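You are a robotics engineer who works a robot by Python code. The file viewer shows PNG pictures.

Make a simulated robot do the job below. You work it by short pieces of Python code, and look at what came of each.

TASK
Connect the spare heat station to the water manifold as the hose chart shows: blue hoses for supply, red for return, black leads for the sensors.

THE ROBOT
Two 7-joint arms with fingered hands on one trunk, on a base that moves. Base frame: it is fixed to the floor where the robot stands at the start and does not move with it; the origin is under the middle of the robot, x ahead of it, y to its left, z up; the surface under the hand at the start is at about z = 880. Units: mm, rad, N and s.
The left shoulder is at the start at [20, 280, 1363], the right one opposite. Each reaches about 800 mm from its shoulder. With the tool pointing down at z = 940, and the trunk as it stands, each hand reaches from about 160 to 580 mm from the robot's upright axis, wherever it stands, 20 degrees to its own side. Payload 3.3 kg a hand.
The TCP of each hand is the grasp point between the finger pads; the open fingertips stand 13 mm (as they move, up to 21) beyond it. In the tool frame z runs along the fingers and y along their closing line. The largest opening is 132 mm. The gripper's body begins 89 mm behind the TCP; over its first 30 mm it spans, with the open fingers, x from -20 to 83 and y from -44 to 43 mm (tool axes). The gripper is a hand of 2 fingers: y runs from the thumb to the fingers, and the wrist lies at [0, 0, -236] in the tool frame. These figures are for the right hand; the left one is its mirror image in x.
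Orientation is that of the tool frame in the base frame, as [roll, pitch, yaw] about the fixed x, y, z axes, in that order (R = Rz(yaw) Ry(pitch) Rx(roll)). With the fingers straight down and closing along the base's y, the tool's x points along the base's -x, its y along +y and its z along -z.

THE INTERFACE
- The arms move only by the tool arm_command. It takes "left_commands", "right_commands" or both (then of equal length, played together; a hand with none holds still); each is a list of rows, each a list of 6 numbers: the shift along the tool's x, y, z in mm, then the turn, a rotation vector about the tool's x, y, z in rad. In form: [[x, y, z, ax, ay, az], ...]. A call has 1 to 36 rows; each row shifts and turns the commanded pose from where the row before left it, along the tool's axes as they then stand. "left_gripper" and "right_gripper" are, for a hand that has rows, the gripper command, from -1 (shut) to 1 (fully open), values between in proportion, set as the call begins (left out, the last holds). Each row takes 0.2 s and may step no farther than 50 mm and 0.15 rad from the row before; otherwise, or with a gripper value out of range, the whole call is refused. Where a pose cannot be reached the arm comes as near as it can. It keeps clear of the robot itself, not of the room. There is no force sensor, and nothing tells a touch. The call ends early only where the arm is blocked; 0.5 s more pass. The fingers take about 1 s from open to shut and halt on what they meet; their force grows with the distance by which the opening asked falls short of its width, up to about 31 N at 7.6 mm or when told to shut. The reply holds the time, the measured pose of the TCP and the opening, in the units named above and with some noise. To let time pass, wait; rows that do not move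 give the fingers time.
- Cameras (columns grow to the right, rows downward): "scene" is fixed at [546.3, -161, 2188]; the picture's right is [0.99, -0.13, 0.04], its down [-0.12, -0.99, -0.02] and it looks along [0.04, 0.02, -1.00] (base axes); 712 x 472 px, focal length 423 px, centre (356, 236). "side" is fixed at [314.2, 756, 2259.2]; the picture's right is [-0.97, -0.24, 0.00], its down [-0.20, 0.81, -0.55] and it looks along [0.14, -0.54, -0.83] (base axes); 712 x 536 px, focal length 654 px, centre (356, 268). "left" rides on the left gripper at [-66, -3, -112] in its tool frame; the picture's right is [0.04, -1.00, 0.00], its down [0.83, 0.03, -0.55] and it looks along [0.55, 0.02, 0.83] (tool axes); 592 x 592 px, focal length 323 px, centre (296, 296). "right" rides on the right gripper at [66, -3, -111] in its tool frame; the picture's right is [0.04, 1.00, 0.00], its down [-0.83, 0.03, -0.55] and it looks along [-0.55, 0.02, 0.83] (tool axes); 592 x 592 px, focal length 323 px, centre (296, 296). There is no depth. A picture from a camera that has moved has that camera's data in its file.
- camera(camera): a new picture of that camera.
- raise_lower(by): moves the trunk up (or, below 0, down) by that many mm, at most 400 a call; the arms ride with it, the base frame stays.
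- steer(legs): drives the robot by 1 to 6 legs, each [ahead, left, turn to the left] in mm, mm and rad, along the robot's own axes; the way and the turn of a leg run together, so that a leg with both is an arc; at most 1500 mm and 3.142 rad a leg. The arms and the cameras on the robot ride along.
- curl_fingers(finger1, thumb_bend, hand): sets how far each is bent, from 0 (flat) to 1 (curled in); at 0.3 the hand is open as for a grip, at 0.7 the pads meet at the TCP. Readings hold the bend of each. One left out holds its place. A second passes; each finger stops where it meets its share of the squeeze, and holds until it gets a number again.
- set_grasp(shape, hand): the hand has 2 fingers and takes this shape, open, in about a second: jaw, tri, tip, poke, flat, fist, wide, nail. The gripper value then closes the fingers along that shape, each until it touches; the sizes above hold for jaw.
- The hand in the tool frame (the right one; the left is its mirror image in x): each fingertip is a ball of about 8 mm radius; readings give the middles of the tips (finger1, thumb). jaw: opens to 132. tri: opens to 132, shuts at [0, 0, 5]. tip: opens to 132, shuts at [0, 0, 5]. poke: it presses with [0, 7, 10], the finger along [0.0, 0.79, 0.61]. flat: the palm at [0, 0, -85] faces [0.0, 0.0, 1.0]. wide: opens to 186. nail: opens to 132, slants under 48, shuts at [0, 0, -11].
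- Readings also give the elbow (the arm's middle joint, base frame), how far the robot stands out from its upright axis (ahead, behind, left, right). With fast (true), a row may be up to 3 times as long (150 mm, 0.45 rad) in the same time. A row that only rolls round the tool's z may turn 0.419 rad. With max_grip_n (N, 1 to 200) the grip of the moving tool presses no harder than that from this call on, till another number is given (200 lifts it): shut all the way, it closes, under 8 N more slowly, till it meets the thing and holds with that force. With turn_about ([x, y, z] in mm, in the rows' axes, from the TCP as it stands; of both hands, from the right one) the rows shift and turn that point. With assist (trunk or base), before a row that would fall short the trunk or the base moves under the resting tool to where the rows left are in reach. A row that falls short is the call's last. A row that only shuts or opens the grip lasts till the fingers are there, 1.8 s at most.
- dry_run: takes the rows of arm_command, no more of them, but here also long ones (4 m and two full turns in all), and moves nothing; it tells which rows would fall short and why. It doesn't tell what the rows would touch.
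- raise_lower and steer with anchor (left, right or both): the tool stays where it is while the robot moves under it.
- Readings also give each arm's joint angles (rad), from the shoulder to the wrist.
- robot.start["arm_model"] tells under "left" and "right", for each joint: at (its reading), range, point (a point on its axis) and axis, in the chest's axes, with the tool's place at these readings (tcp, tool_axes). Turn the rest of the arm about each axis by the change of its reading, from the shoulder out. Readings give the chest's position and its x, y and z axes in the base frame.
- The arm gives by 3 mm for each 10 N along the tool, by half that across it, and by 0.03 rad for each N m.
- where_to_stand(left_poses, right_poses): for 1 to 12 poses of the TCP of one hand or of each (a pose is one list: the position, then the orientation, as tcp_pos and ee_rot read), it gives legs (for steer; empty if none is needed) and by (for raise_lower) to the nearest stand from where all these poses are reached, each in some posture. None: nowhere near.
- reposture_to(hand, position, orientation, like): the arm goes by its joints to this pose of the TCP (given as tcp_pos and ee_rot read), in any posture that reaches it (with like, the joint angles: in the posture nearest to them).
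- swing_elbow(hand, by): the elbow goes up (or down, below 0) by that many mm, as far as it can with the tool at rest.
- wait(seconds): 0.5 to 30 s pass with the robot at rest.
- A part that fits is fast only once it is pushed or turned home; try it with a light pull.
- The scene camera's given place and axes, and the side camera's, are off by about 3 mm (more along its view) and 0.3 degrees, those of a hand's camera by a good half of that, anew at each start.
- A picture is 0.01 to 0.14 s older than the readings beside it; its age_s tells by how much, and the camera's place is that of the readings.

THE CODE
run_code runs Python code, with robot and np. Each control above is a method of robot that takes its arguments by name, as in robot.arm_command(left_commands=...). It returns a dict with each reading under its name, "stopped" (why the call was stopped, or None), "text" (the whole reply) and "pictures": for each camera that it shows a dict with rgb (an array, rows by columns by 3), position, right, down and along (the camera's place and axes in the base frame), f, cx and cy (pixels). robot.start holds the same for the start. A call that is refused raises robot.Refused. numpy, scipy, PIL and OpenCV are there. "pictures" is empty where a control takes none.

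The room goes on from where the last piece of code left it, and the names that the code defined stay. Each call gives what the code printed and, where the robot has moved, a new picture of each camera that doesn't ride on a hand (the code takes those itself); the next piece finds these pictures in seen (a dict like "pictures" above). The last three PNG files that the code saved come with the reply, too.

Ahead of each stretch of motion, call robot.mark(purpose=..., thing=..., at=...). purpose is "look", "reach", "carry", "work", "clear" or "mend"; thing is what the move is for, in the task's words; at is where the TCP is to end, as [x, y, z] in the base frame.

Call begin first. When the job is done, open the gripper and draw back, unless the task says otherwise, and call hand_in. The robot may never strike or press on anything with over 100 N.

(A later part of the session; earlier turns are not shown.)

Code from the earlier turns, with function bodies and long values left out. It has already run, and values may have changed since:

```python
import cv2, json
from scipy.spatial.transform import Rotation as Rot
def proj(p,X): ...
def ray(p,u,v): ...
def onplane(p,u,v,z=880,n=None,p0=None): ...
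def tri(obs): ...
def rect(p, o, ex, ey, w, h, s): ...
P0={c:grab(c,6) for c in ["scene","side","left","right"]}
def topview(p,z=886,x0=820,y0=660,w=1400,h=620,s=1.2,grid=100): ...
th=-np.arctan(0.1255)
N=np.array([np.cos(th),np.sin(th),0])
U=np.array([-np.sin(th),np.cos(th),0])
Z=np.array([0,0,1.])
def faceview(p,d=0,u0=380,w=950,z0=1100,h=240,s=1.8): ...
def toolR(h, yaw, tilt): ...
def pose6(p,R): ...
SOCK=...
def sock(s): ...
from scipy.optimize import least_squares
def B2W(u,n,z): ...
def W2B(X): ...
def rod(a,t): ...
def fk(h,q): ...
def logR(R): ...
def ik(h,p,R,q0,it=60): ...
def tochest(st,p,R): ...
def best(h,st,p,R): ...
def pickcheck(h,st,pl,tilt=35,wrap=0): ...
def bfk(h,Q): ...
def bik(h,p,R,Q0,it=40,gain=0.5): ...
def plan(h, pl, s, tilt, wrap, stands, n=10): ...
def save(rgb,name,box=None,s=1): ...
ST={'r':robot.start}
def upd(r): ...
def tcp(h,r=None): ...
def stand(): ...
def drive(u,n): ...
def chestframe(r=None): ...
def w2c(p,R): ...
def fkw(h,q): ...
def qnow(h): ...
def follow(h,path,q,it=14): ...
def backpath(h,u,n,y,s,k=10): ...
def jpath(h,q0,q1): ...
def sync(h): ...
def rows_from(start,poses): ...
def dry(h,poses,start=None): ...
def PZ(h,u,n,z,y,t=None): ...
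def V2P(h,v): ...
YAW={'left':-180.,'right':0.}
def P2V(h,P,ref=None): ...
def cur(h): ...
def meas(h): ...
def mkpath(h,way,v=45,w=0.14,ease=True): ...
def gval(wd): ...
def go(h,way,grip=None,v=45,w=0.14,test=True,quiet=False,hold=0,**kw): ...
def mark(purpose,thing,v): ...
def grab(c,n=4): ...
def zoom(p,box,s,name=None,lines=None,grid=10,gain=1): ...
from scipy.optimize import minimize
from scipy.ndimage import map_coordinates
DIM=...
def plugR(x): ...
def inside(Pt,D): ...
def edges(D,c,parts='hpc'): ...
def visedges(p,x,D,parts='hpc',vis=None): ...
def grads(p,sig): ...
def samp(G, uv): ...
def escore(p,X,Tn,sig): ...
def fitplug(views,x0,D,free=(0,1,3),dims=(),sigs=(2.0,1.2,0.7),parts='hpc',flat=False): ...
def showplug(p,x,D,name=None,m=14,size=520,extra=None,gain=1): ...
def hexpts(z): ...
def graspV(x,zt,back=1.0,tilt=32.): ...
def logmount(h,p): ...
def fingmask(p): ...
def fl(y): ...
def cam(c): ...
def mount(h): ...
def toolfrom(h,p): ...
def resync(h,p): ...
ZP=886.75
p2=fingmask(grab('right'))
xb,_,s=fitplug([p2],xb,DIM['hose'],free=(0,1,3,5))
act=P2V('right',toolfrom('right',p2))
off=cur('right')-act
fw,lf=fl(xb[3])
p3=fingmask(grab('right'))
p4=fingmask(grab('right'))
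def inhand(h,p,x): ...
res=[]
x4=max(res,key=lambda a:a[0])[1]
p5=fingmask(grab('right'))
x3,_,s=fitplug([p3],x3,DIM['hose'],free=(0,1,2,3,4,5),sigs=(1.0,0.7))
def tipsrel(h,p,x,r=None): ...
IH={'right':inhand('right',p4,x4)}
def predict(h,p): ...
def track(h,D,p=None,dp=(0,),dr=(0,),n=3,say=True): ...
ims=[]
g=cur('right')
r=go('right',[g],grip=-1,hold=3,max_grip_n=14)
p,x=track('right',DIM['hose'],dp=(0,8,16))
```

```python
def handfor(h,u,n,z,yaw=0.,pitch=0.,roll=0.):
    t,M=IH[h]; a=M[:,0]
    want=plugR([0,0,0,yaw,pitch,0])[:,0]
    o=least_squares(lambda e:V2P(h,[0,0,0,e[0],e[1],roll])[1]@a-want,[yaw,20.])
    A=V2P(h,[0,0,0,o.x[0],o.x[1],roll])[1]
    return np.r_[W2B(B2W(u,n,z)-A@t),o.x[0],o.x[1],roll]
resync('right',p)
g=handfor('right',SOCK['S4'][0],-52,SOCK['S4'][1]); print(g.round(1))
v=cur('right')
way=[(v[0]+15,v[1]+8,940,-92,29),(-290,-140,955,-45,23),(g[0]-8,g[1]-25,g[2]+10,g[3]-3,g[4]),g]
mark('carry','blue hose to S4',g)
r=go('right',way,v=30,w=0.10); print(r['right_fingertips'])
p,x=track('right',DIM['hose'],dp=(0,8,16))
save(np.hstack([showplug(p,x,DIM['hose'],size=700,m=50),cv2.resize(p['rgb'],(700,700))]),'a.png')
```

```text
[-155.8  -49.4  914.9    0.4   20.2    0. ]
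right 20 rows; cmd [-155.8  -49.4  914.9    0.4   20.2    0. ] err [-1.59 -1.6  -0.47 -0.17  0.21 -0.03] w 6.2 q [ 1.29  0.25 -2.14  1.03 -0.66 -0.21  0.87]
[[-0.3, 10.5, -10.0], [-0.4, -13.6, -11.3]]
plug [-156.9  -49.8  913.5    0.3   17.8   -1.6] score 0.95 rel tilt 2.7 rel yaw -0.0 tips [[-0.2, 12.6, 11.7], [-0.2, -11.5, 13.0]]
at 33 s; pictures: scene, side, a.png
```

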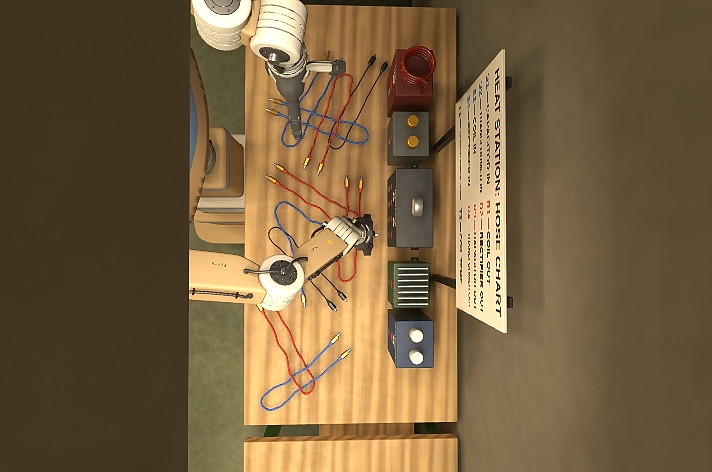

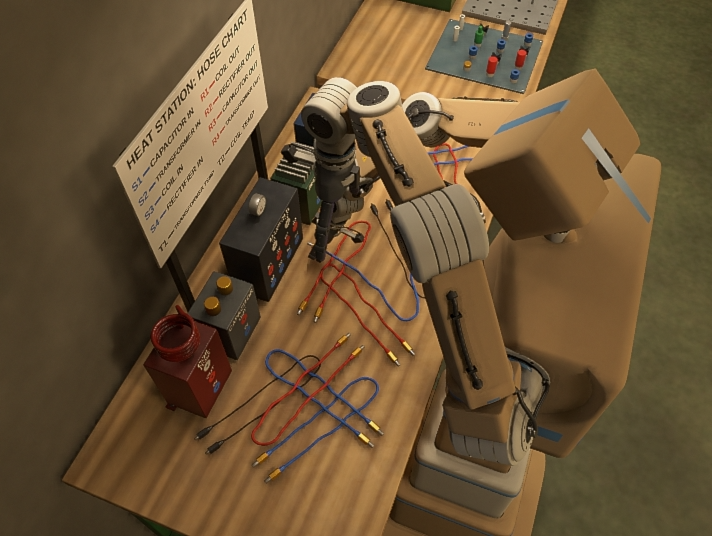

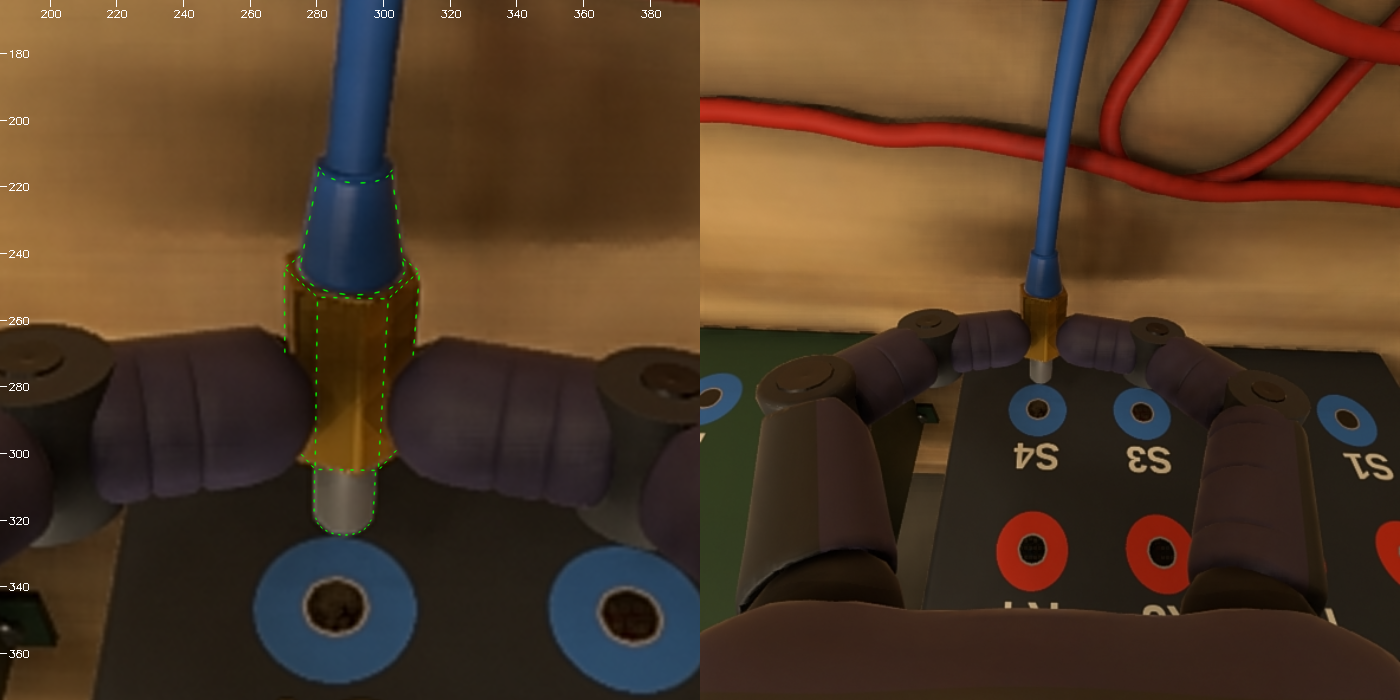

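```python
p,x=track('right',DIM['hose'],p=p,dp=(-6,0,6),dr=(20,30,40))
def ringfit(p,u,z,n=0.,free_n=False,r1=13.,r2=None,sigs=(3,1.6,0.8)):
    a=np.linspace(0,2*np.pi,60,endpoint=False); y=np.array([u,z,n,r1])
    def pts(y):
        X=B2W(y[0],y[2],y[1])+y[3]*(np.cos(a)[:,None]*U+np.sin(a)[:,None]*Z); return X,-np.sin(a)[:,None]*U+np.cos(a)[:,None]*Z
    fr=[0,1]+([2] if free_n==True else [3] if free_n=='r' else [])
    for sig in sigs:
        ok=np.ones(60,bool)
        if 'fing' in p: uv=proj(p,pts(y)[0]); ok=map_coordinates(p['fing'],[uv[:,1]-.5,uv[:,0]-.5],order=0)==0
        def f(d): yy=y.copy(); yy[fr]+=d; X,T=pts(yy); return -escore(p,X[ok],T[ok],sig)
        o=minimize(f,np.zeros(len(fr)),method='Nelder-Mead',options=dict(initial_simplex=np.vstack([np.zeros(len(fr)),np.eye(len(fr))*sig*.5]),xatol=.01,fatol=1e-5)); y[fr]+=o.x
    return y,-o.fun,pts(y)[0]
ex=[]
for s in['S4','S3','S1','R4','recI']:
    y,sc,X=ringfit(p,*SOCK[s],free_n='r',sigs=(5,3,1.6,.8)); y2,sc2,X2=ringfit(p,y[0],y[1],free_n='r',r1=4.8,sigs=(1,.7)); print(s,y.round(2),round(sc,2),y2.round(2)); ex+=[(X,(255,255,0)),(X2,(255,255,0))]
save(showplug(p,x,DIM['hose'],size=900,m=50,extra=ex,gain=1.4),'a.png')
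```

```text
plug [-157.1  -53.2  916.1    0.8   15.9   16.9] score 1.04 rel tilt 4.7 rel yaw 0.5 tips [[2.1, 12.8, 8.2], [1.9, -11.3, 9.5]]
S4 [-157.41  921.71    0.     12.6 ] 1.36 [-157.34  921.62    0.      4.25]
S3 [-111.61  921.8     0.     12.58] 1.38 [-111.39  921.61    0.      4.23]
S1 [-19.69 921.81   0.    12.59] 1.42 [-19.35 921.69   0.     4.23]
R4 [-157.51  976.45    0.     12.63] 1.4 [-157.45  976.49    0.      4.33]
recI [-297.72  921.63    0.     12.71] 0.97 [-297.76  921.48    0.      4.24]
at 33 s; pictures: a.png
```

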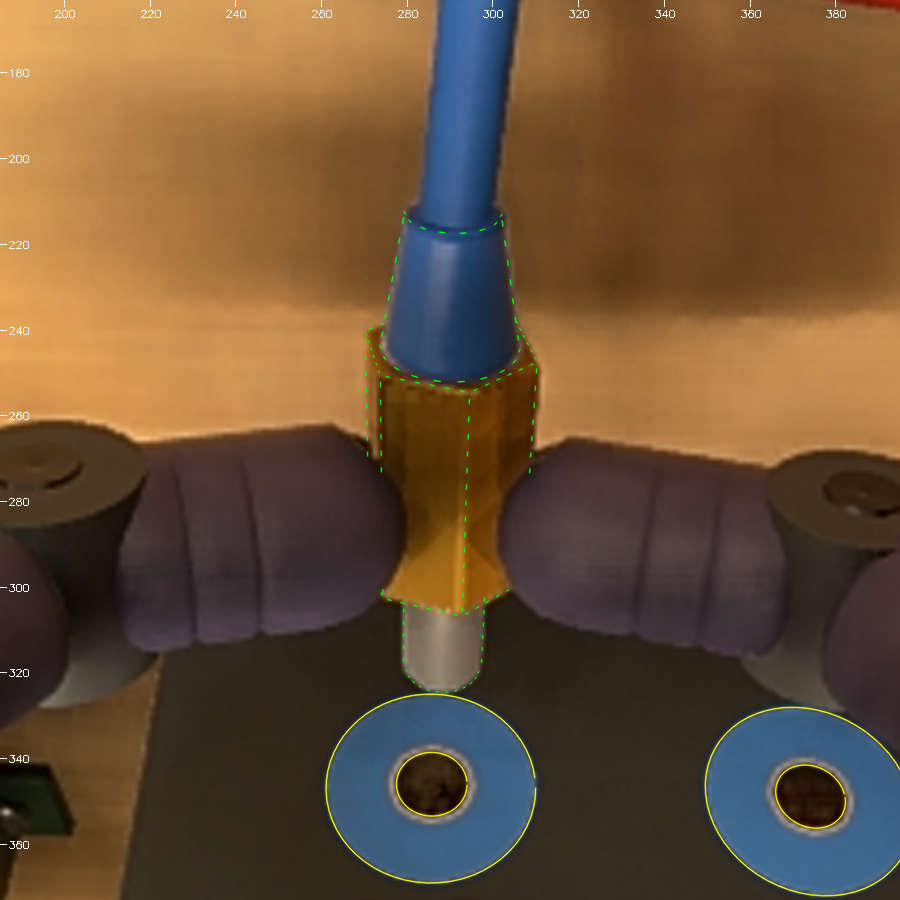

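```python
def handgrid(pic,T,A,name=None,s=4):
    im=rect(pic,T+A@np.array([-100,0,-320]),A[:,0],A[:,2],200,350,s).astype(np.uint8).copy()
    for xx in range(-100,101,20):
        for zz in range(-320,31,20): cv2.drawMarker(im,(int((xx+100)*s),int((zz+320)*s)),(0,255,0),0,5,1)
        cv2.putText(im,str(xx),(int((xx+100)*s),12),0,.4,(255,255,0),1)
    for zz in range(-300,31,20): cv2.putText(im,str(zz),(2,int((zz+320)*s)),0,.4,(255,255,0),1)
    return im
T,A=tcp('left',robot.start); i1=handgrid(P0['side'],T,A,s=2.6)
T,A=tcp('right',robot.start); i2=handgrid(P0['side'],T,A,s=2.6)
T,A=tcp('left'); i3=handgrid(grab('side'),T,A,s=2.6)
save(np.hstack([i1,i2,i3])*1.3,'a.png')
```

```text
at 33 s; pictures: a.png
```

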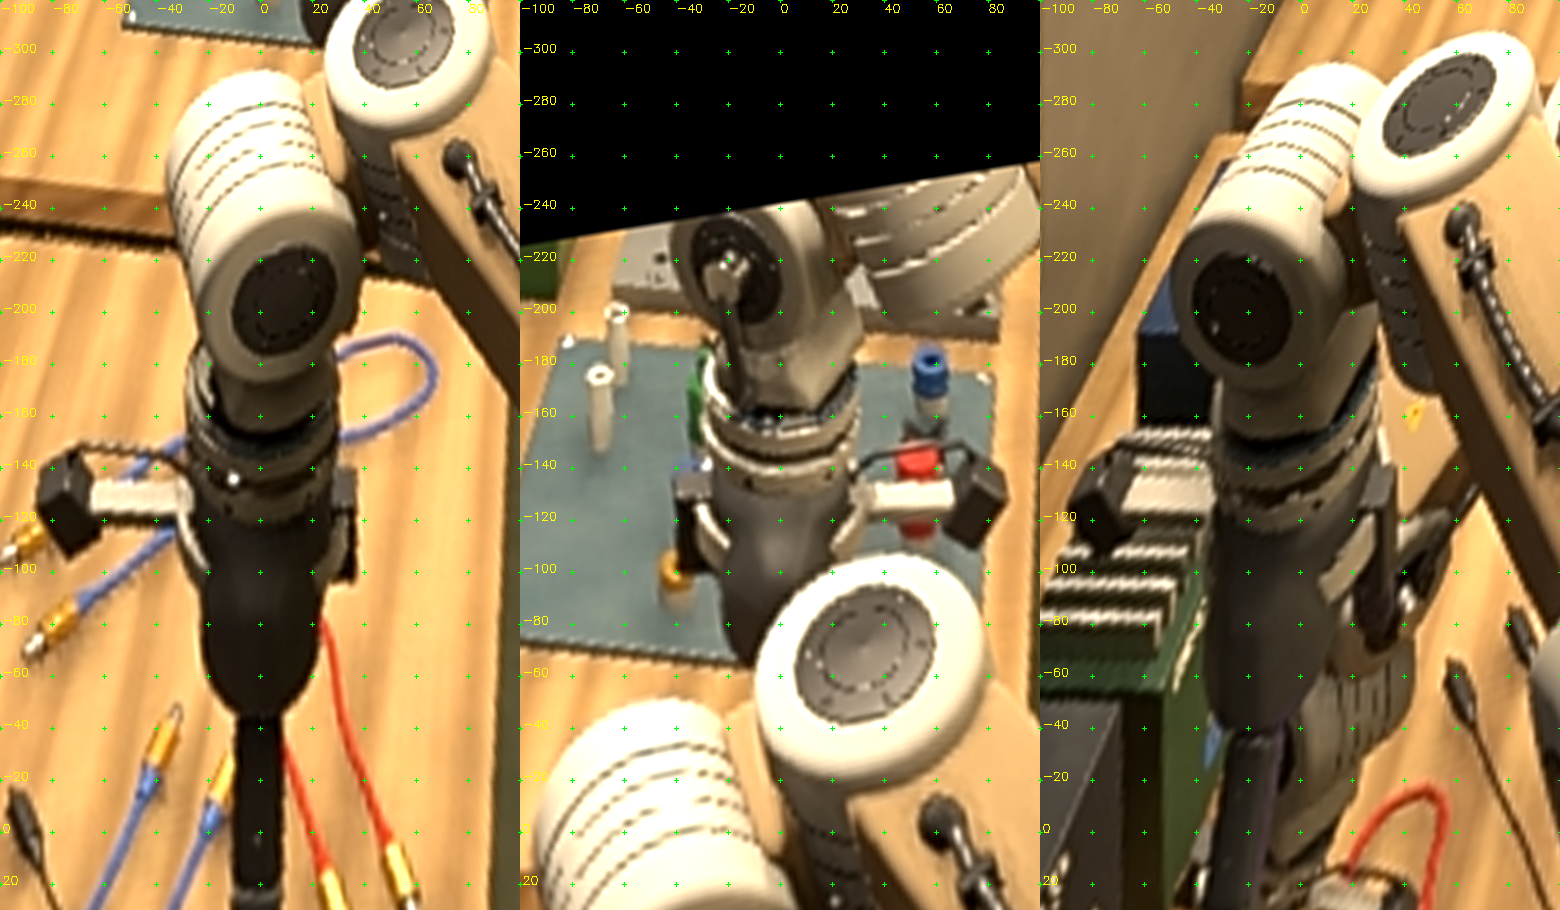

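```python
def tipof(x,D): return W2B(B2W(*x[:3])+plugR(x)[:,0]*(D['L']/2+D['pl']))
def handtip(h,D,u,n,z,tilt,yaw=0.,roll=0.):
    t,M=IH[h]; A=V2P(h,[0,0,0,0,tilt,roll])[1]; a=A@M[:,0]; dy=yaw-np.degrees(np.arctan2(a@U,a@N))
    A=V2P(h,[0,0,0,dy,tilt,roll])[1]; tp=t+M[:,0]*(D['L']/2+D['pl'])
    return np.r_[W2B(B2W(u,n,z)-A@tp),dy,tilt,roll]
DH=DIM['hose']; NF=0.5
ys,sc,_=ringfit(p,-157.4,921.7,n=NF,r1=12.65); print(ys)
resync('right',p)
g=handtip('right',DH,ys[0],NF-4,ys[1],12); print(g.round(1))
mark('work','blue hose into S4',g)
r=go('right',[g],v=10,w=0.06); print(r['right_fingertips'])
p,x=track('right',DH,dp=(0,5,10))
ys,sc,X=ringfit(p,ys[0],ys[1],n=NF,r1=12.65,sigs=(1.6,.8)); print(ys.round(2),sc,'tip',tipof(x,DH).round(2))
save(showplug(p,x,DH,size=700,m=35,extra=[(X,(255,255,0))],gain=1.4),'a.png')
```

```text
[-157.41305771  921.44834614    0.5          12.65      ]
[-155.2  -26.6  916.7   -0.5   12.     0. ]
right 4 rows; cmd [-155.2  -26.6  916.7   -0.5   12.     0. ] err [-1.44  3.3  -3.06 -0.1  -0.14 -0.09] w 6.9 q [ 1.19 -0.09 -2.51  0.26 -0.66  0.49  0.92]
[[0.0, 9.8, -11.8], [-0.4, -13.6, -11.3]]
plug [-159.   -24.9  917.6   -0.2   16.8   28.6] score 0.82 rel tilt -4.9 rel yaw 0.3 tips [[2.7, 12.8, 8.6], [3.0, -10.6, 8.2]]
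[-159.23  922.63    0.5    12.65] 1.1533459525894811 tip [-159.13    0.02  925.08]
at 34 s; pictures: scene, side, a.png
```

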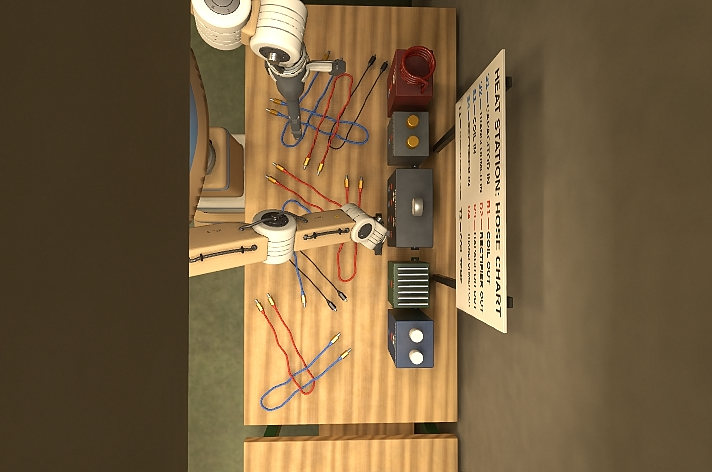

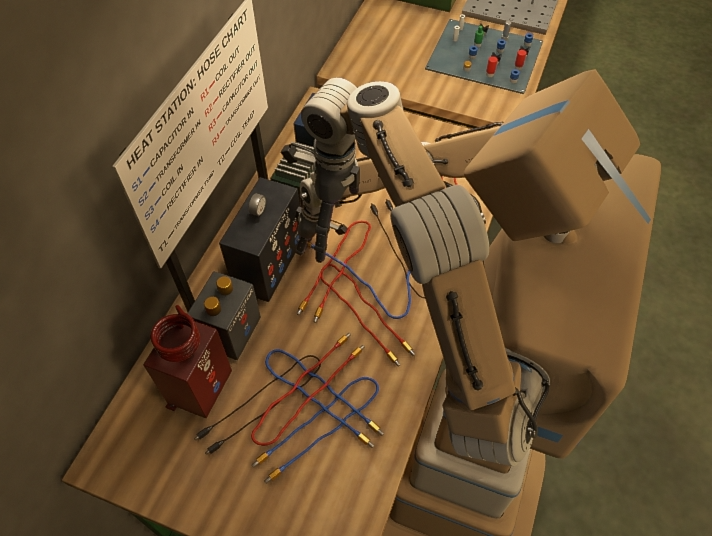

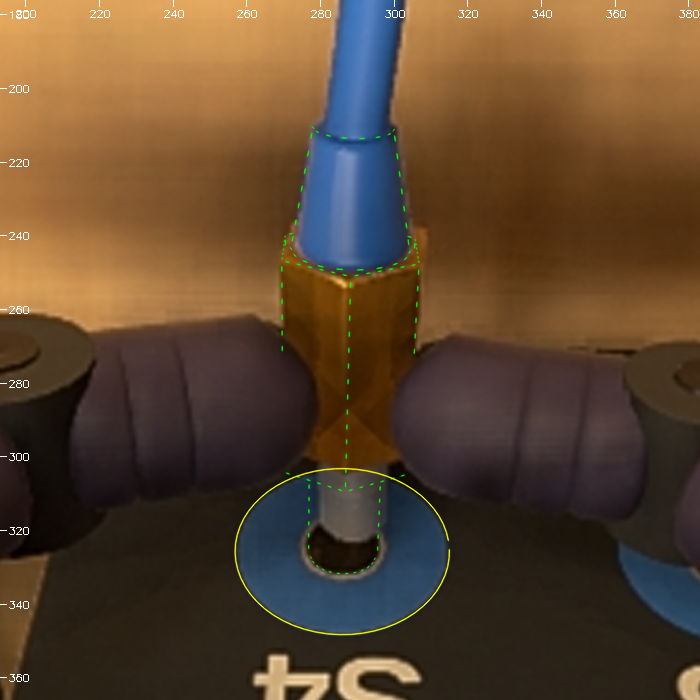

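```python
def refit(p,x0,D,dp=(0,),dr=(0,),dd=(0,),sigs=(1.0,0.7),parts='hpc'):
    res=[]; r_=B2W(*x0[:3])-p['position']; r_/=np.linalg.norm(r_); rb=np.array([r_@U,r_@N,r_[2]])
    for a in dp:
      for b in dr:
        for c in dd:
            x,_,s=fitplug([p],x0+np.r_[rb*c,0,a,b],D,free=(0,1,2,3,4,5),sigs=sigs,parts=parts); res.append((s,x))
    res.sort(key=lambda a:-a[0]); return res
p=fingmask(grab('right',6)); print(P2V('right',toolfrom('right',p)).round(1),meas('right').round(1))
x0=np.array([-158.3,-26.5,916,0,7,30.])
# place the start guess on the ray through the body's middle
x0[:3]=W2B(p['position']+ray(p,289,272)*130)
res=refit(p,x0,DH,dp=(-5,0,5),dr=(-6,4),dd=(-3,0,3))
for s,x in res[:8]: print(round(s,3),x.round(1),tipof(x,DH).round(1))
x=res[0][1]
ys,sc,X=ringfit(p,ys[0],ys[1],n=NF,r1=12.65,sigs=(1.6,.8)); print(ys.round(2),sc)
save(np.hstack([showplug(p,x,DH,size=750,m=22,extra=[(X,(255,255,0))],gain=1.7),zoom(p,(215,200,365,350),5,gain=1.7,grid=20)]),'a.png')
```

```text
[-156.1  -22.4  915.1   -0.5   11.9   -0.1] [-156.6  -23.3  913.6   -0.6   11.9   -0.1]
0.901 [-158.5  -25.3  915.9    0.7    7.2   32.9] [-158.2    0.5  919.2]
0.901 [-158.5  -25.3  915.9    0.7    7.2   32.9] [-158.2    0.5  919.2]
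0.901 [-158.5  -25.3  915.9    0.7    7.2   32.9] [-158.2    0.5  919.2]
0.901 [-158.5  -25.3  915.9    0.7    7.2   32.9] [-158.2    0.5  919.2]
0.895 [-158.5  -25.3  915.9    0.7    7.2   32.9] [-158.2    0.5  919.2]
0.893 [-158.6  -24.4  914.9    0.9    8.2   32.1] [-158.2    1.3  918.6]
0.893 [-158.6  -24.4  914.9    0.9    8.2   32.1] [-158.2    1.3  918.6]
0.893 [-158.6  -24.4  914.9    0.9    8.2   32.1] [-158.2    1.3  918.6]
[-159.23  922.64    0.5    12.65] 1.1464550598639782
at 34 s; pictures: a.png
```

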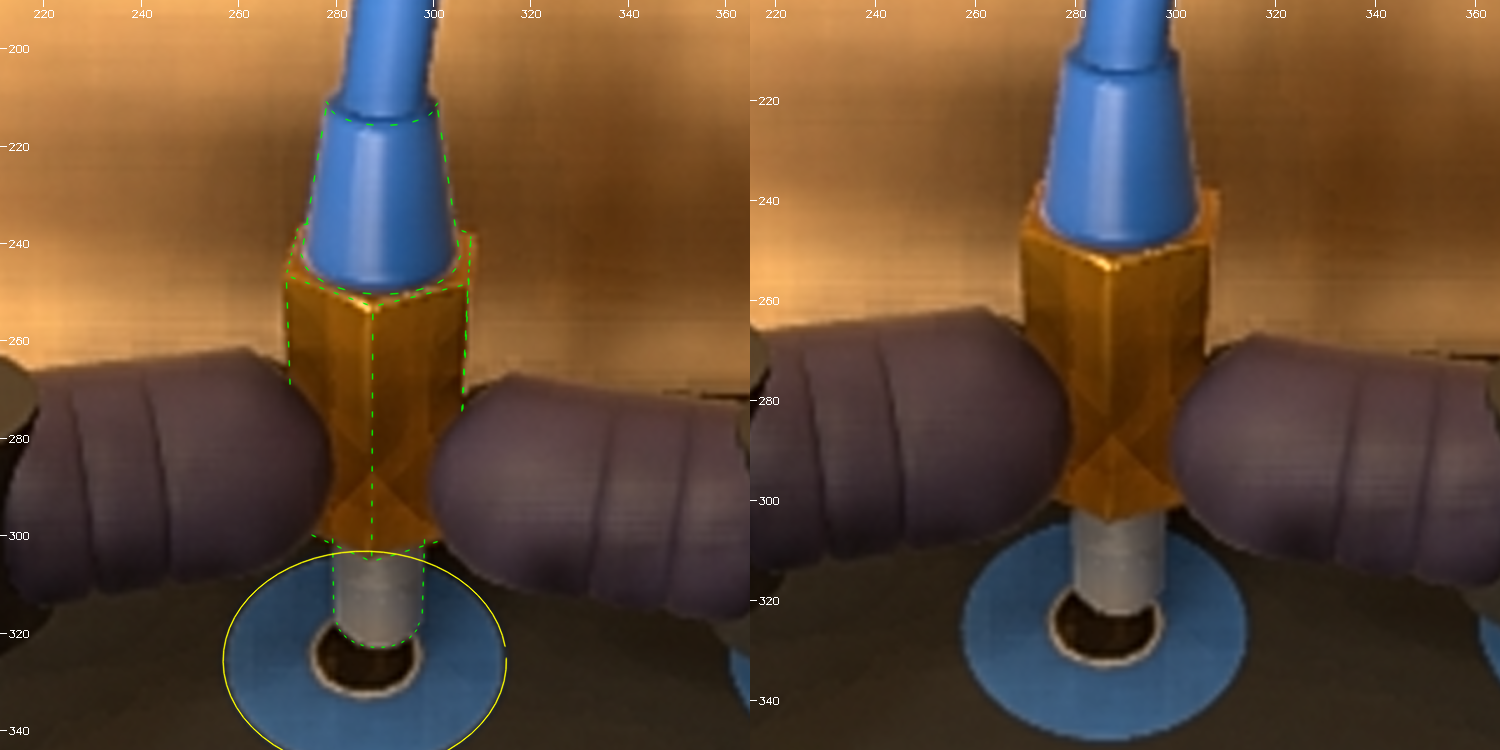

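```python
x[5]=(x[5]+30)%60-30; IH['right']=inhand('right',p,x); print(tipsrel('right',p,x))
print([ringfit(p,*SOCK[s][:1],SOCK[s][1]+4,n=NF,free_n=True,r1=12.65)[0].round(1) for s in['S4','R4','R3']])
def look(h,D,sk,dp=(0,),dr=(0,),dd=(0,),name='a.png',n=4,parts='hpc',gain=1.5):
    p=fingmask(grab(h,n)); res=refit(p,predict(h,p),D,dp,dr,dd,parts=parts); s,x=res[0]; x[5]=(x[5]+30)%60-30; IH[h]=inhand(h,p,x); tv=P2V(h,toolfrom(h,p))
    ys,sc,X=ringfit(p,sk[0],sk[1],n=NF,r1=12.65); tp=tipof(x,D); d=tp-[ys[0],ys[2],ys[1]]
    print('score %.2f tip-hole(u,n,z)'%s,d.round(1),'yaw %.1f pitch %.1f roll %.0f reltilt %.1f'%(x[3],x[4],x[5],tv[4]-x[4]),'tips',np.mean(tipsrel(h,p,x),0).round(1),'ring',ys[:2].round(1),round(sc,2),'hand',tv.round(1))
    im=showplug(p,x,D,size=520,m=24,extra=[(X,(255,255,0))],gain=gain)
    if name: save(im,name)
    return p,x,d,im
g=cur('right')+[-1.0,-0.8,2.8,0,0,0]
r=go('right',[g],hold=1)
p,x,d,im=look('right',DH,(-158,922))
```

```text
[[2.1, 12.2, 10.5], [2.0, -11.2, 10.2]]
[array([-159.3,  921.3,    2.2,   12.6]), array([-159.3,  976.2,    2.4,   12.6]), array([-112.8,  975.4,    4.5,   12.6])]
right 2 rows; cmd [-156.2  -27.4  919.5   -0.5   12.     0. ] err [-2.12  1.09 -2.06 -0.1  -0.03 -0.09] w 6.0 q [ 1.22 -0.06 -2.39  0.34 -0.71  0.4   0.84]
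score 0.82 tip-hole(u,n,z) [ 0.2 -4.4  1.1] yaw 0.2 pitch 5.5 roll -28 reltilt 6.4 tips [3.2 1.2 9.2] ring [-159.1  920.5] 1.19 hand [-157.   -25.9  917.6   -0.6   11.9   -0.1]
at 35 s; pictures: scene, side, a.png
```

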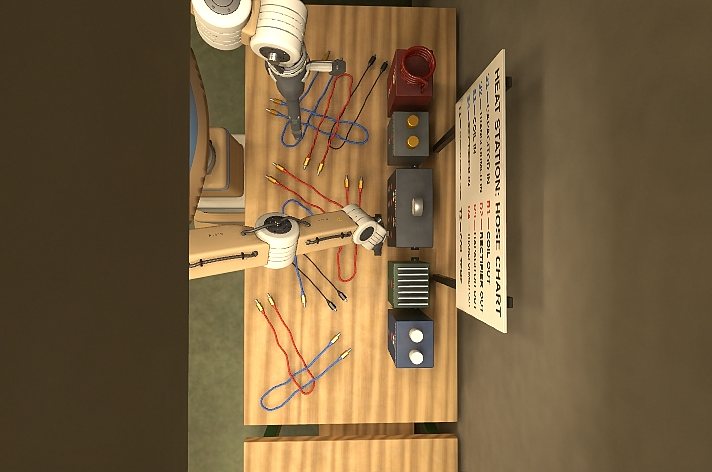

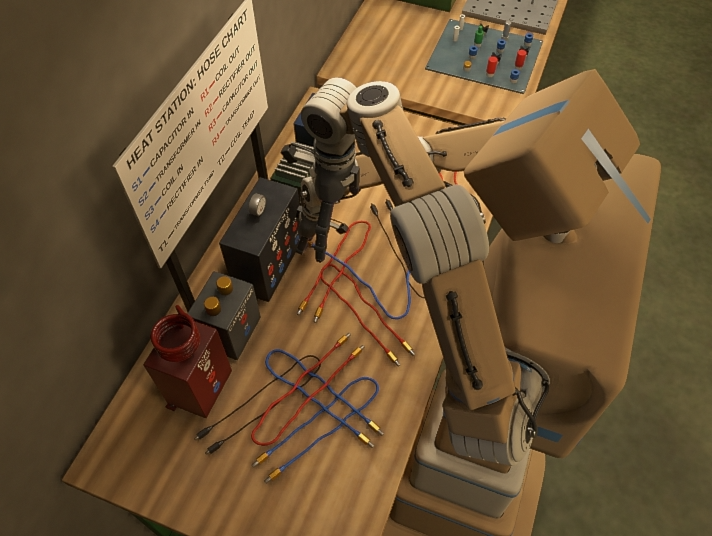

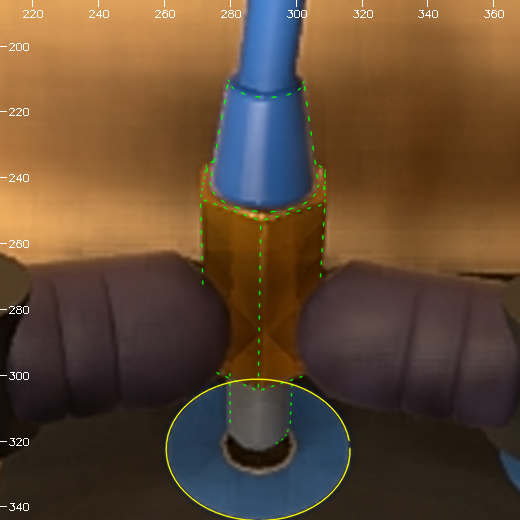

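```python
print([ringfit(p,*SOCK[s][:1],SOCK[s][1]+4,n=NF,free_n=True,r1=12.65)[0].round(1) for s in['S4','R4','R3']],tipof(x,DH).round(1))
g=cur('right')+[0,8,0.3,0,0,0]
r=go('right',[g],v=4,hold=1); print(r['right_fingertips'])
p,x,d,im=look('right',DH,(-158,922),parts='hc')
```

```text
[array([-159.1,  920.4,    0.6,   12.6]), array([-159.2,  975.5,    0.4,   12.6]), array([-112.8,  974.9,    2.1,   12.6])] [-158.9   -3.9  921.5]
right 5 rows; cmd [-156.2  -19.4  919.8   -0.5   12.     0. ] err [-1.63 -1.33 -0.16 -0.1  -0.03 -0.09] w 6.0 q [ 1.2  -0.09 -2.56  0.27 -0.62  0.52  0.96]
[[-1.0, 11.9, -10.8], [-0.4, -13.6, -11.3]]
score 0.79 tip-hole(u,n,z) [1.  1.1 0.5] yaw 1.7 pitch 5.2 roll -27 reltilt 6.6 tips [ 2.6  0.8 10.2] ring [-158.8  920.8] 1.01 hand [-156.9  -21.1  918.3   -0.6   11.8   -0.1]
at 36 s; pictures: scene, side, a.png
```

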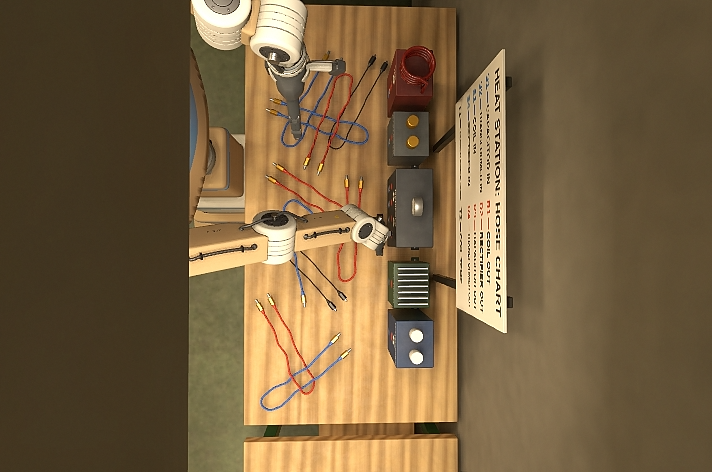

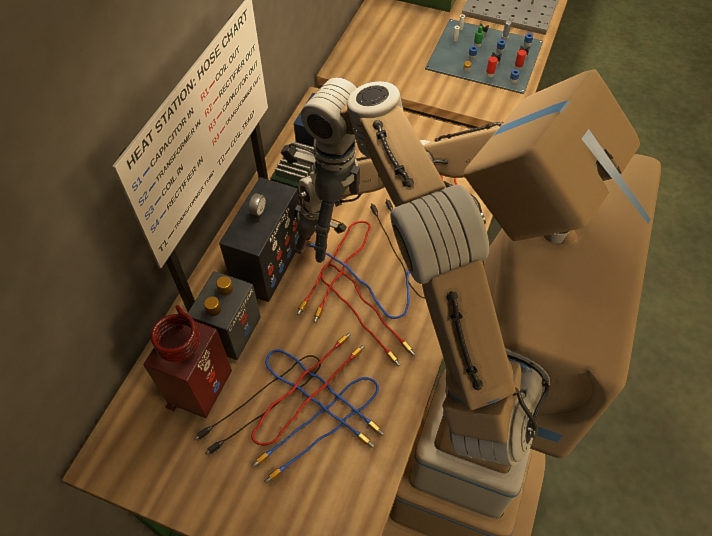

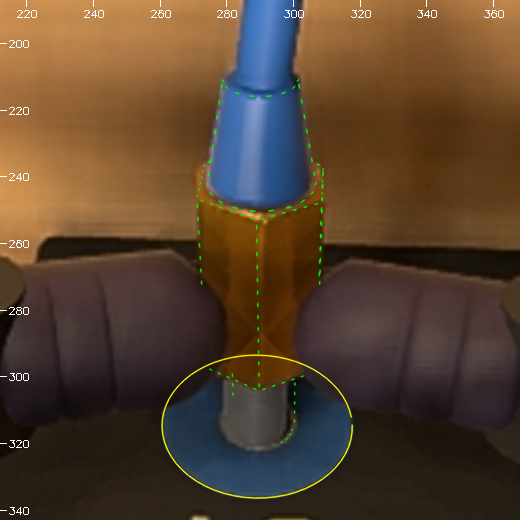

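```python
g=cur('right')+[0.3,6,1.0,0,0,0]
r=go('right',[g],v=3,hold=1); print(r['right_fingertips'])
p,x,d,im=look('right',DH,(-158,922),parts='hc')
```

```text
DRY: right hand would fall short: row 3 (row 3: joint 3 at its end (1 is at the shoulder); short by 4.0 mm and 0.0 rad; another posture of the arm reaches the last pose; with assist the robot looks for a place from which the rows are in reach)
Traceback (most recent call last):
  File "code35", line 3, in <module>
    r=go('right',[g],v=3,hold=1); print(r['right_fingertips'])
  File "code14", line 32, in go
    if not t.startswith('every'): print('DRY:',t); raise RuntimeError('not in reach')
                                                   ^^^^^^^^^^^^^^^^^^^^^^^^^^^^^^^^^^
RuntimeError: not in reach
at 36 s; pictures: scene, side
```

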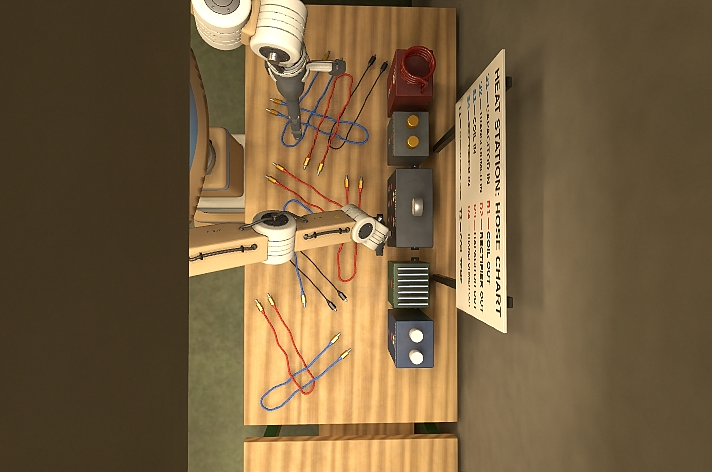

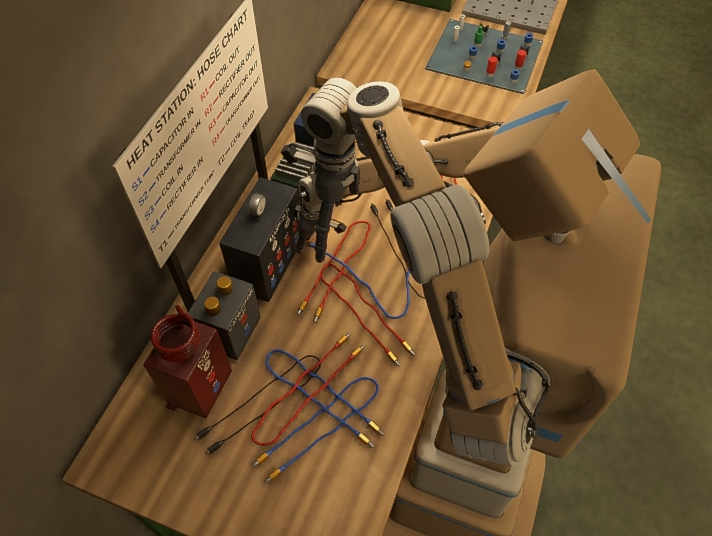

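```python
def margins(h,st,vs,q0=None):
    Q=np.array([qnow(h) if q0 is None else q0]); out=[]
    for v in vs:
        pc,Rc=tochest(st,*V2P(h,v)); Q,m,j,pts=bik(h,pc[None],Rc[None],Q,it=30); out.append((round(float(m[0]),2),int(j[0])))
    return out,Q[0].round(2)
s0=stand()
for dz in(20,-20,-60,-100): print(dz,margins('right',(s0[0],s0[1],dz,s0[3]),[(-156,-20,920,0,12),(-156,-4,921,0,12),(-156,-4,921,0,18)]))
mark('mend','blue hose into S4',cur('right')+[0,-7,0,0,0,0])
r=go('right',[cur('right')+[0,-7,0,0,0,0]],v=7)
r=upd(robot.raise_lower(by=-80,anchor='right')); print(meas('right').round(1),qnow('right').round(2),stand())
p,x,d,im=look('right',DH,(-158,922)); resync('right',p)
```

```text
20 ([(0.39, 3), (-0.11, 3), (0.52, 2)], array([ 1.28,  0.12, -1.88,  0.58, -0.87, -0.05,  0.55]))
-20 ([(0.46, 5), (0.32, 3), (0.51, 5)], array([ 1.38,  0.2 , -1.87,  0.79, -0.95, -0.09,  0.64]))
-60 ([(0.42, 5), (0.45, 5), (0.46, 5)], array([ 1.5 ,  0.25, -1.92,  0.93, -1.  , -0.05,  0.74]))
-100 ([(0.39, 5), (0.4, 5), (0.43, 5)], array([ 1.62,  0.26, -1.98,  1.03, -1.03,  0.01,  0.83]))
right 2 rows; cmd [-156.2  -26.4  919.8   -0.5   12.     0. ] err [-1.38  0.4  -1.16 -0.1  -0.03 -0.09] w 6.0 q [ 1.23 -0.04 -2.32  0.37 -0.74  0.35  0.8 ]
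[-157.8  -28.   920.    -0.5   11.9    0.1] [ 1.49  0.18 -2.11  0.9  -0.93  0.11  0.84] (np.float64(65.98980236434753), np.float64(-572.7753451257433), -18.199999999999818, np.float64(0.007847271905309705))
score 0.85 tip-hole(u,n,z) [-0.4 -6.6  3.5] yaw 0.1 pitch 7.1 roll -28 reltilt 4.8 tips [3.  1.2 9.6] ring [-158.3  920.9] 1.22 hand [-156.6  -28.4  920.1   -0.5   12.    -0.1]
at 39 s; pictures: scene, side, a.png
```

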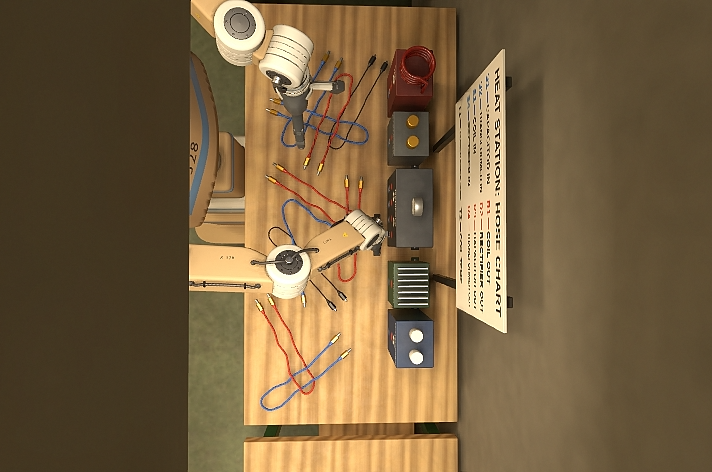

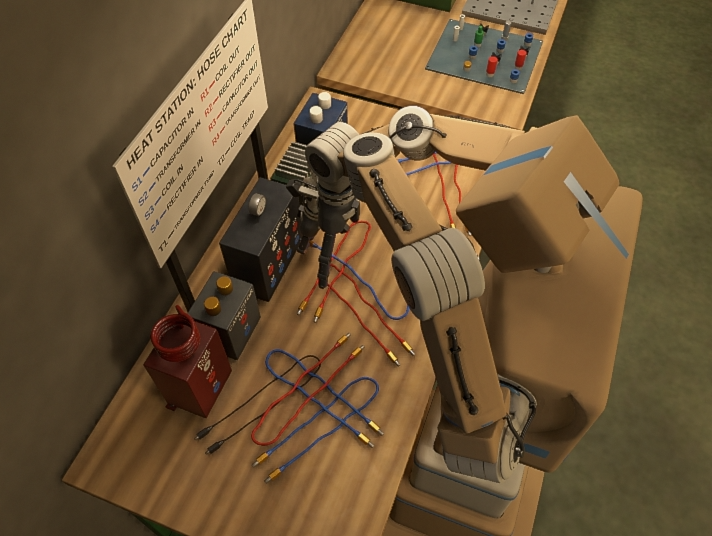

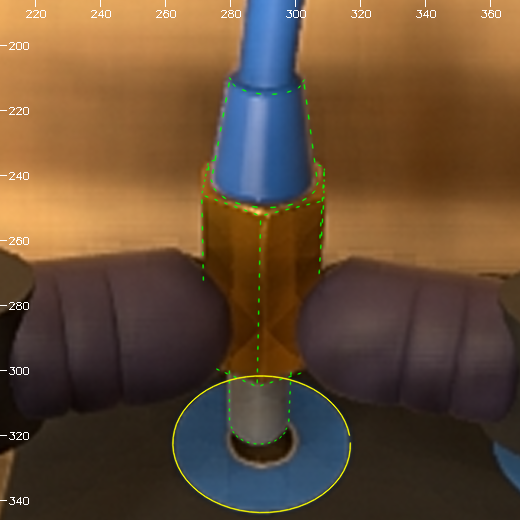

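```python
mark('work','blue hose into S4',cur('right')+[0,21,-1,0,0,0])
c=cur('right')
r=go('right',[c+[0.4,3.5,-3.0,0,0,0],c+[0.4,9,-2.8,0,0,0]],v=3,hold=1); print(r['right_fingertips'])
p,x,d,im1=look('right',DH,(-158,921.5),parts='hc')
```

```text
right 6 rows; cmd [-156.8  -19.2  917.3   -0.5   11.9    0. ] err [-0.77 -0.64 -1.06 -0.04 -0.13  0.01] w 7.0 q [ 1.47  0.14 -2.13  0.78 -0.92  0.16  0.81]
[[0.1, 10.8, -11.0], [-0.4, -13.6, -11.3]]
score 0.78 tip-hole(u,n,z) [-0.2  1.3  0.8] yaw 1.4 pitch 8.4 roll -29 reltilt 3.5 tips [3.2 0.9 9.1] ring [-159.5  921.3] 1.0 hand [-158.   -19.8  916.8   -0.5   11.9   -0.1]
at 41 s; pictures: scene, side, a.png
```

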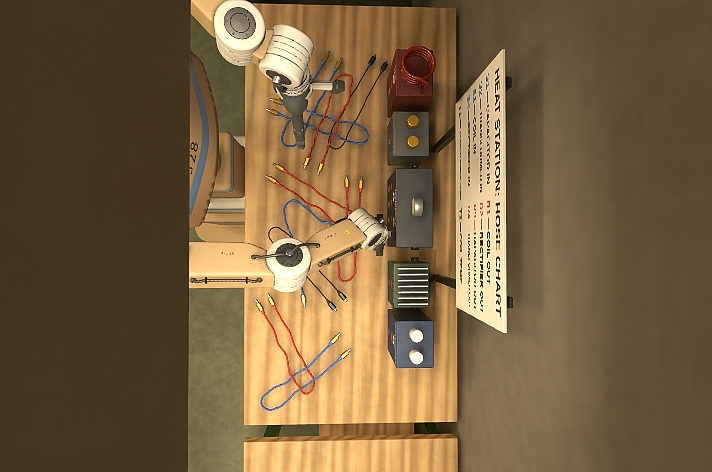

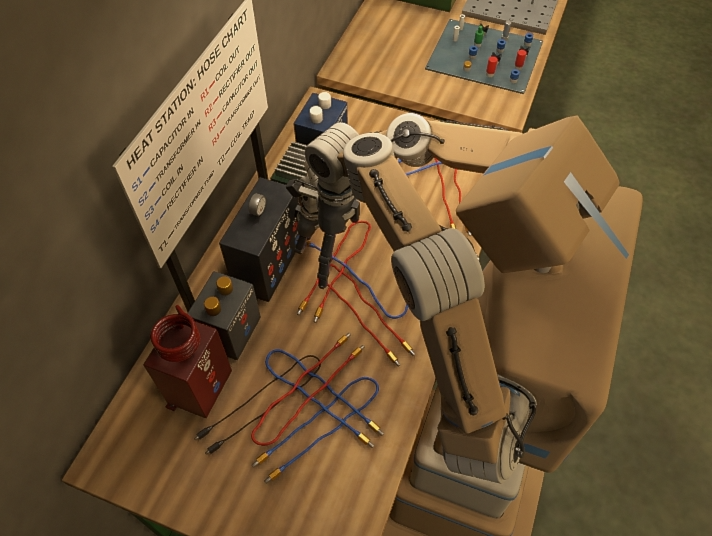

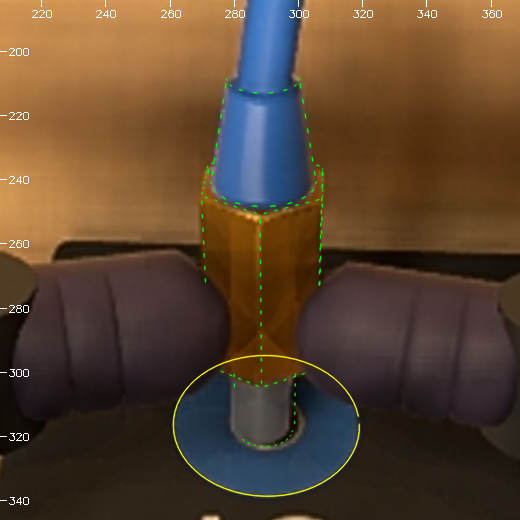

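```python
c=cur('right')
r=go('right',[c+[1.0,2,0.3,0,0,0],c+[1.0,6,1.2,0,0,0]],v=3,hold=1); print(r['right_fingertips'])
p,x,d,im1=look('right',DH,(-158,921.5),parts='hc')
```

```text
right 5 rows; cmd [-155.8  -13.2  918.5   -0.5   11.9    0. ] err [-1.04 -2.4  -1.56 -0.16 -0.13  0.01] w 5.7 q [ 1.46  0.1  -2.15  0.71 -0.92  0.2   0.79]
[[0.1, 10.8, -11.0], [-0.4, -13.6, -11.3]]
score 0.79 tip-hole(u,n,z) [1.1 4.5 0. ] yaw 1.7 pitch 7.8 roll -24 reltilt 4.1 tips [ 5.4  0.7 10.4] ring [-158.9  921. ] 0.87 hand [-156.4  -14.7  917.5   -0.5   11.9   -0.2]
at 42 s; pictures: scene, side, a.png
```

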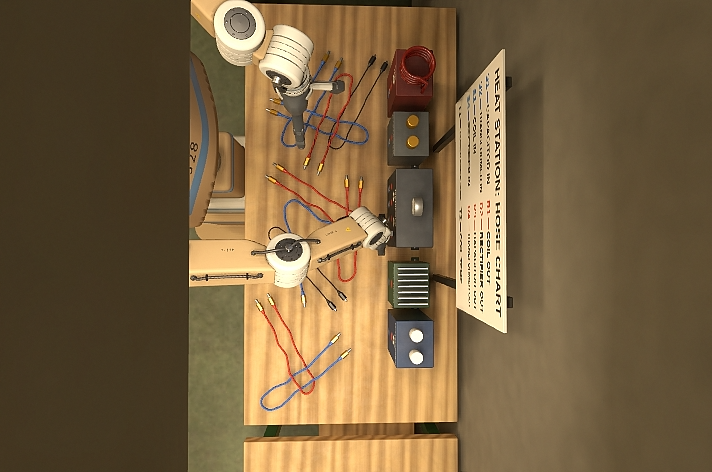

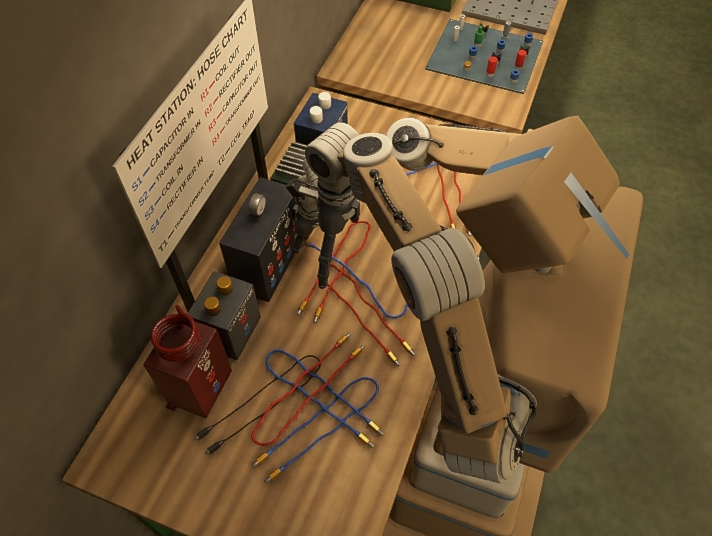

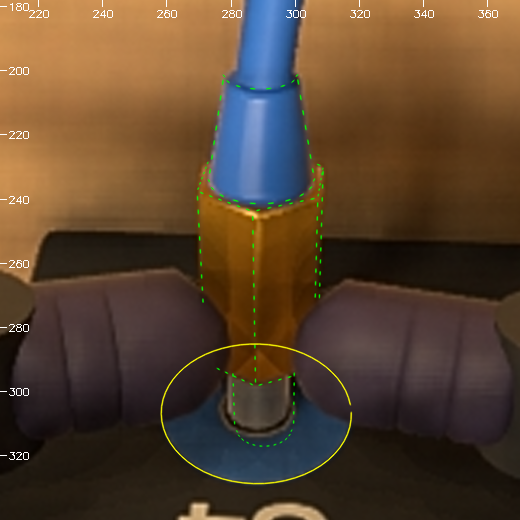

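```python
c=cur('right')
r=go('right',[c+[0,-0.7,3.3,0,0,0]],v=2,hold=1); print(r['right_fingertips'])
p,x,d,im1=look('right',DH,(-158,921.5),parts='hc',dp=(0,-4))
z1=zoom(p,(250,230,330,330),5.2,gain=1.6)
r=go('right',[cur('right')+[0,3,0,0,0,0]],v=2,hold=1); print(r['right_fingertips'])
p,x,d,im2=look('right',DH,(-158,921.5),parts='hc',dp=(0,-4))
z2=zoom(p,(250,230,330,330),5.2,gain=1.6)
save(np.hstack([im1,z1,im2,z2]),'a.png')
```

```text
right 3 rows; cmd [-155.8  -13.9  921.8   -0.5   11.9    0. ] err [-1.25 -0.16  0.34 -0.16 -0.13  0.01] w 5.9 q [ 1.47  0.11 -2.14  0.73 -0.92  0.2   0.79]
[[0.1, 10.8, -11.0], [-0.4, -13.6, -11.3]]
score 0.76 tip-hole(u,n,z) [1.1 3.1 0.8] yaw 1.4 pitch -1.2 roll -28 reltilt 13.2 tips [ 5.2  0.6 10. ] ring [-159.4  921.6] 0.79 hand [-156.9  -14.8  921.9   -0.5   11.9   -0.1]
right 3 rows; cmd [-155.8  -10.9  921.8   -0.5   11.9    0. ] err [-0.1  -2.09 -0.06 -0.09 -0.07 -0.23] w 5.9 q [ 1.46  0.09 -2.15  0.69 -0.92  0.22  0.78]
[[0.1, 10.8, -11.0], [-0.4, -13.6, -11.3]]
score 0.80 tip-hole(u,n,z) [1.  4.7 0.3] yaw 1.4 pitch -0.3 roll -28 reltilt 12.2 tips [ 5.2  0.6 10.2] ring [-157.6  921.5] 0.79 hand [-155.1  -13.4  921.1   -0.6   11.9   -0.1]
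at 44 s; pictures: scene, side, a.png
```

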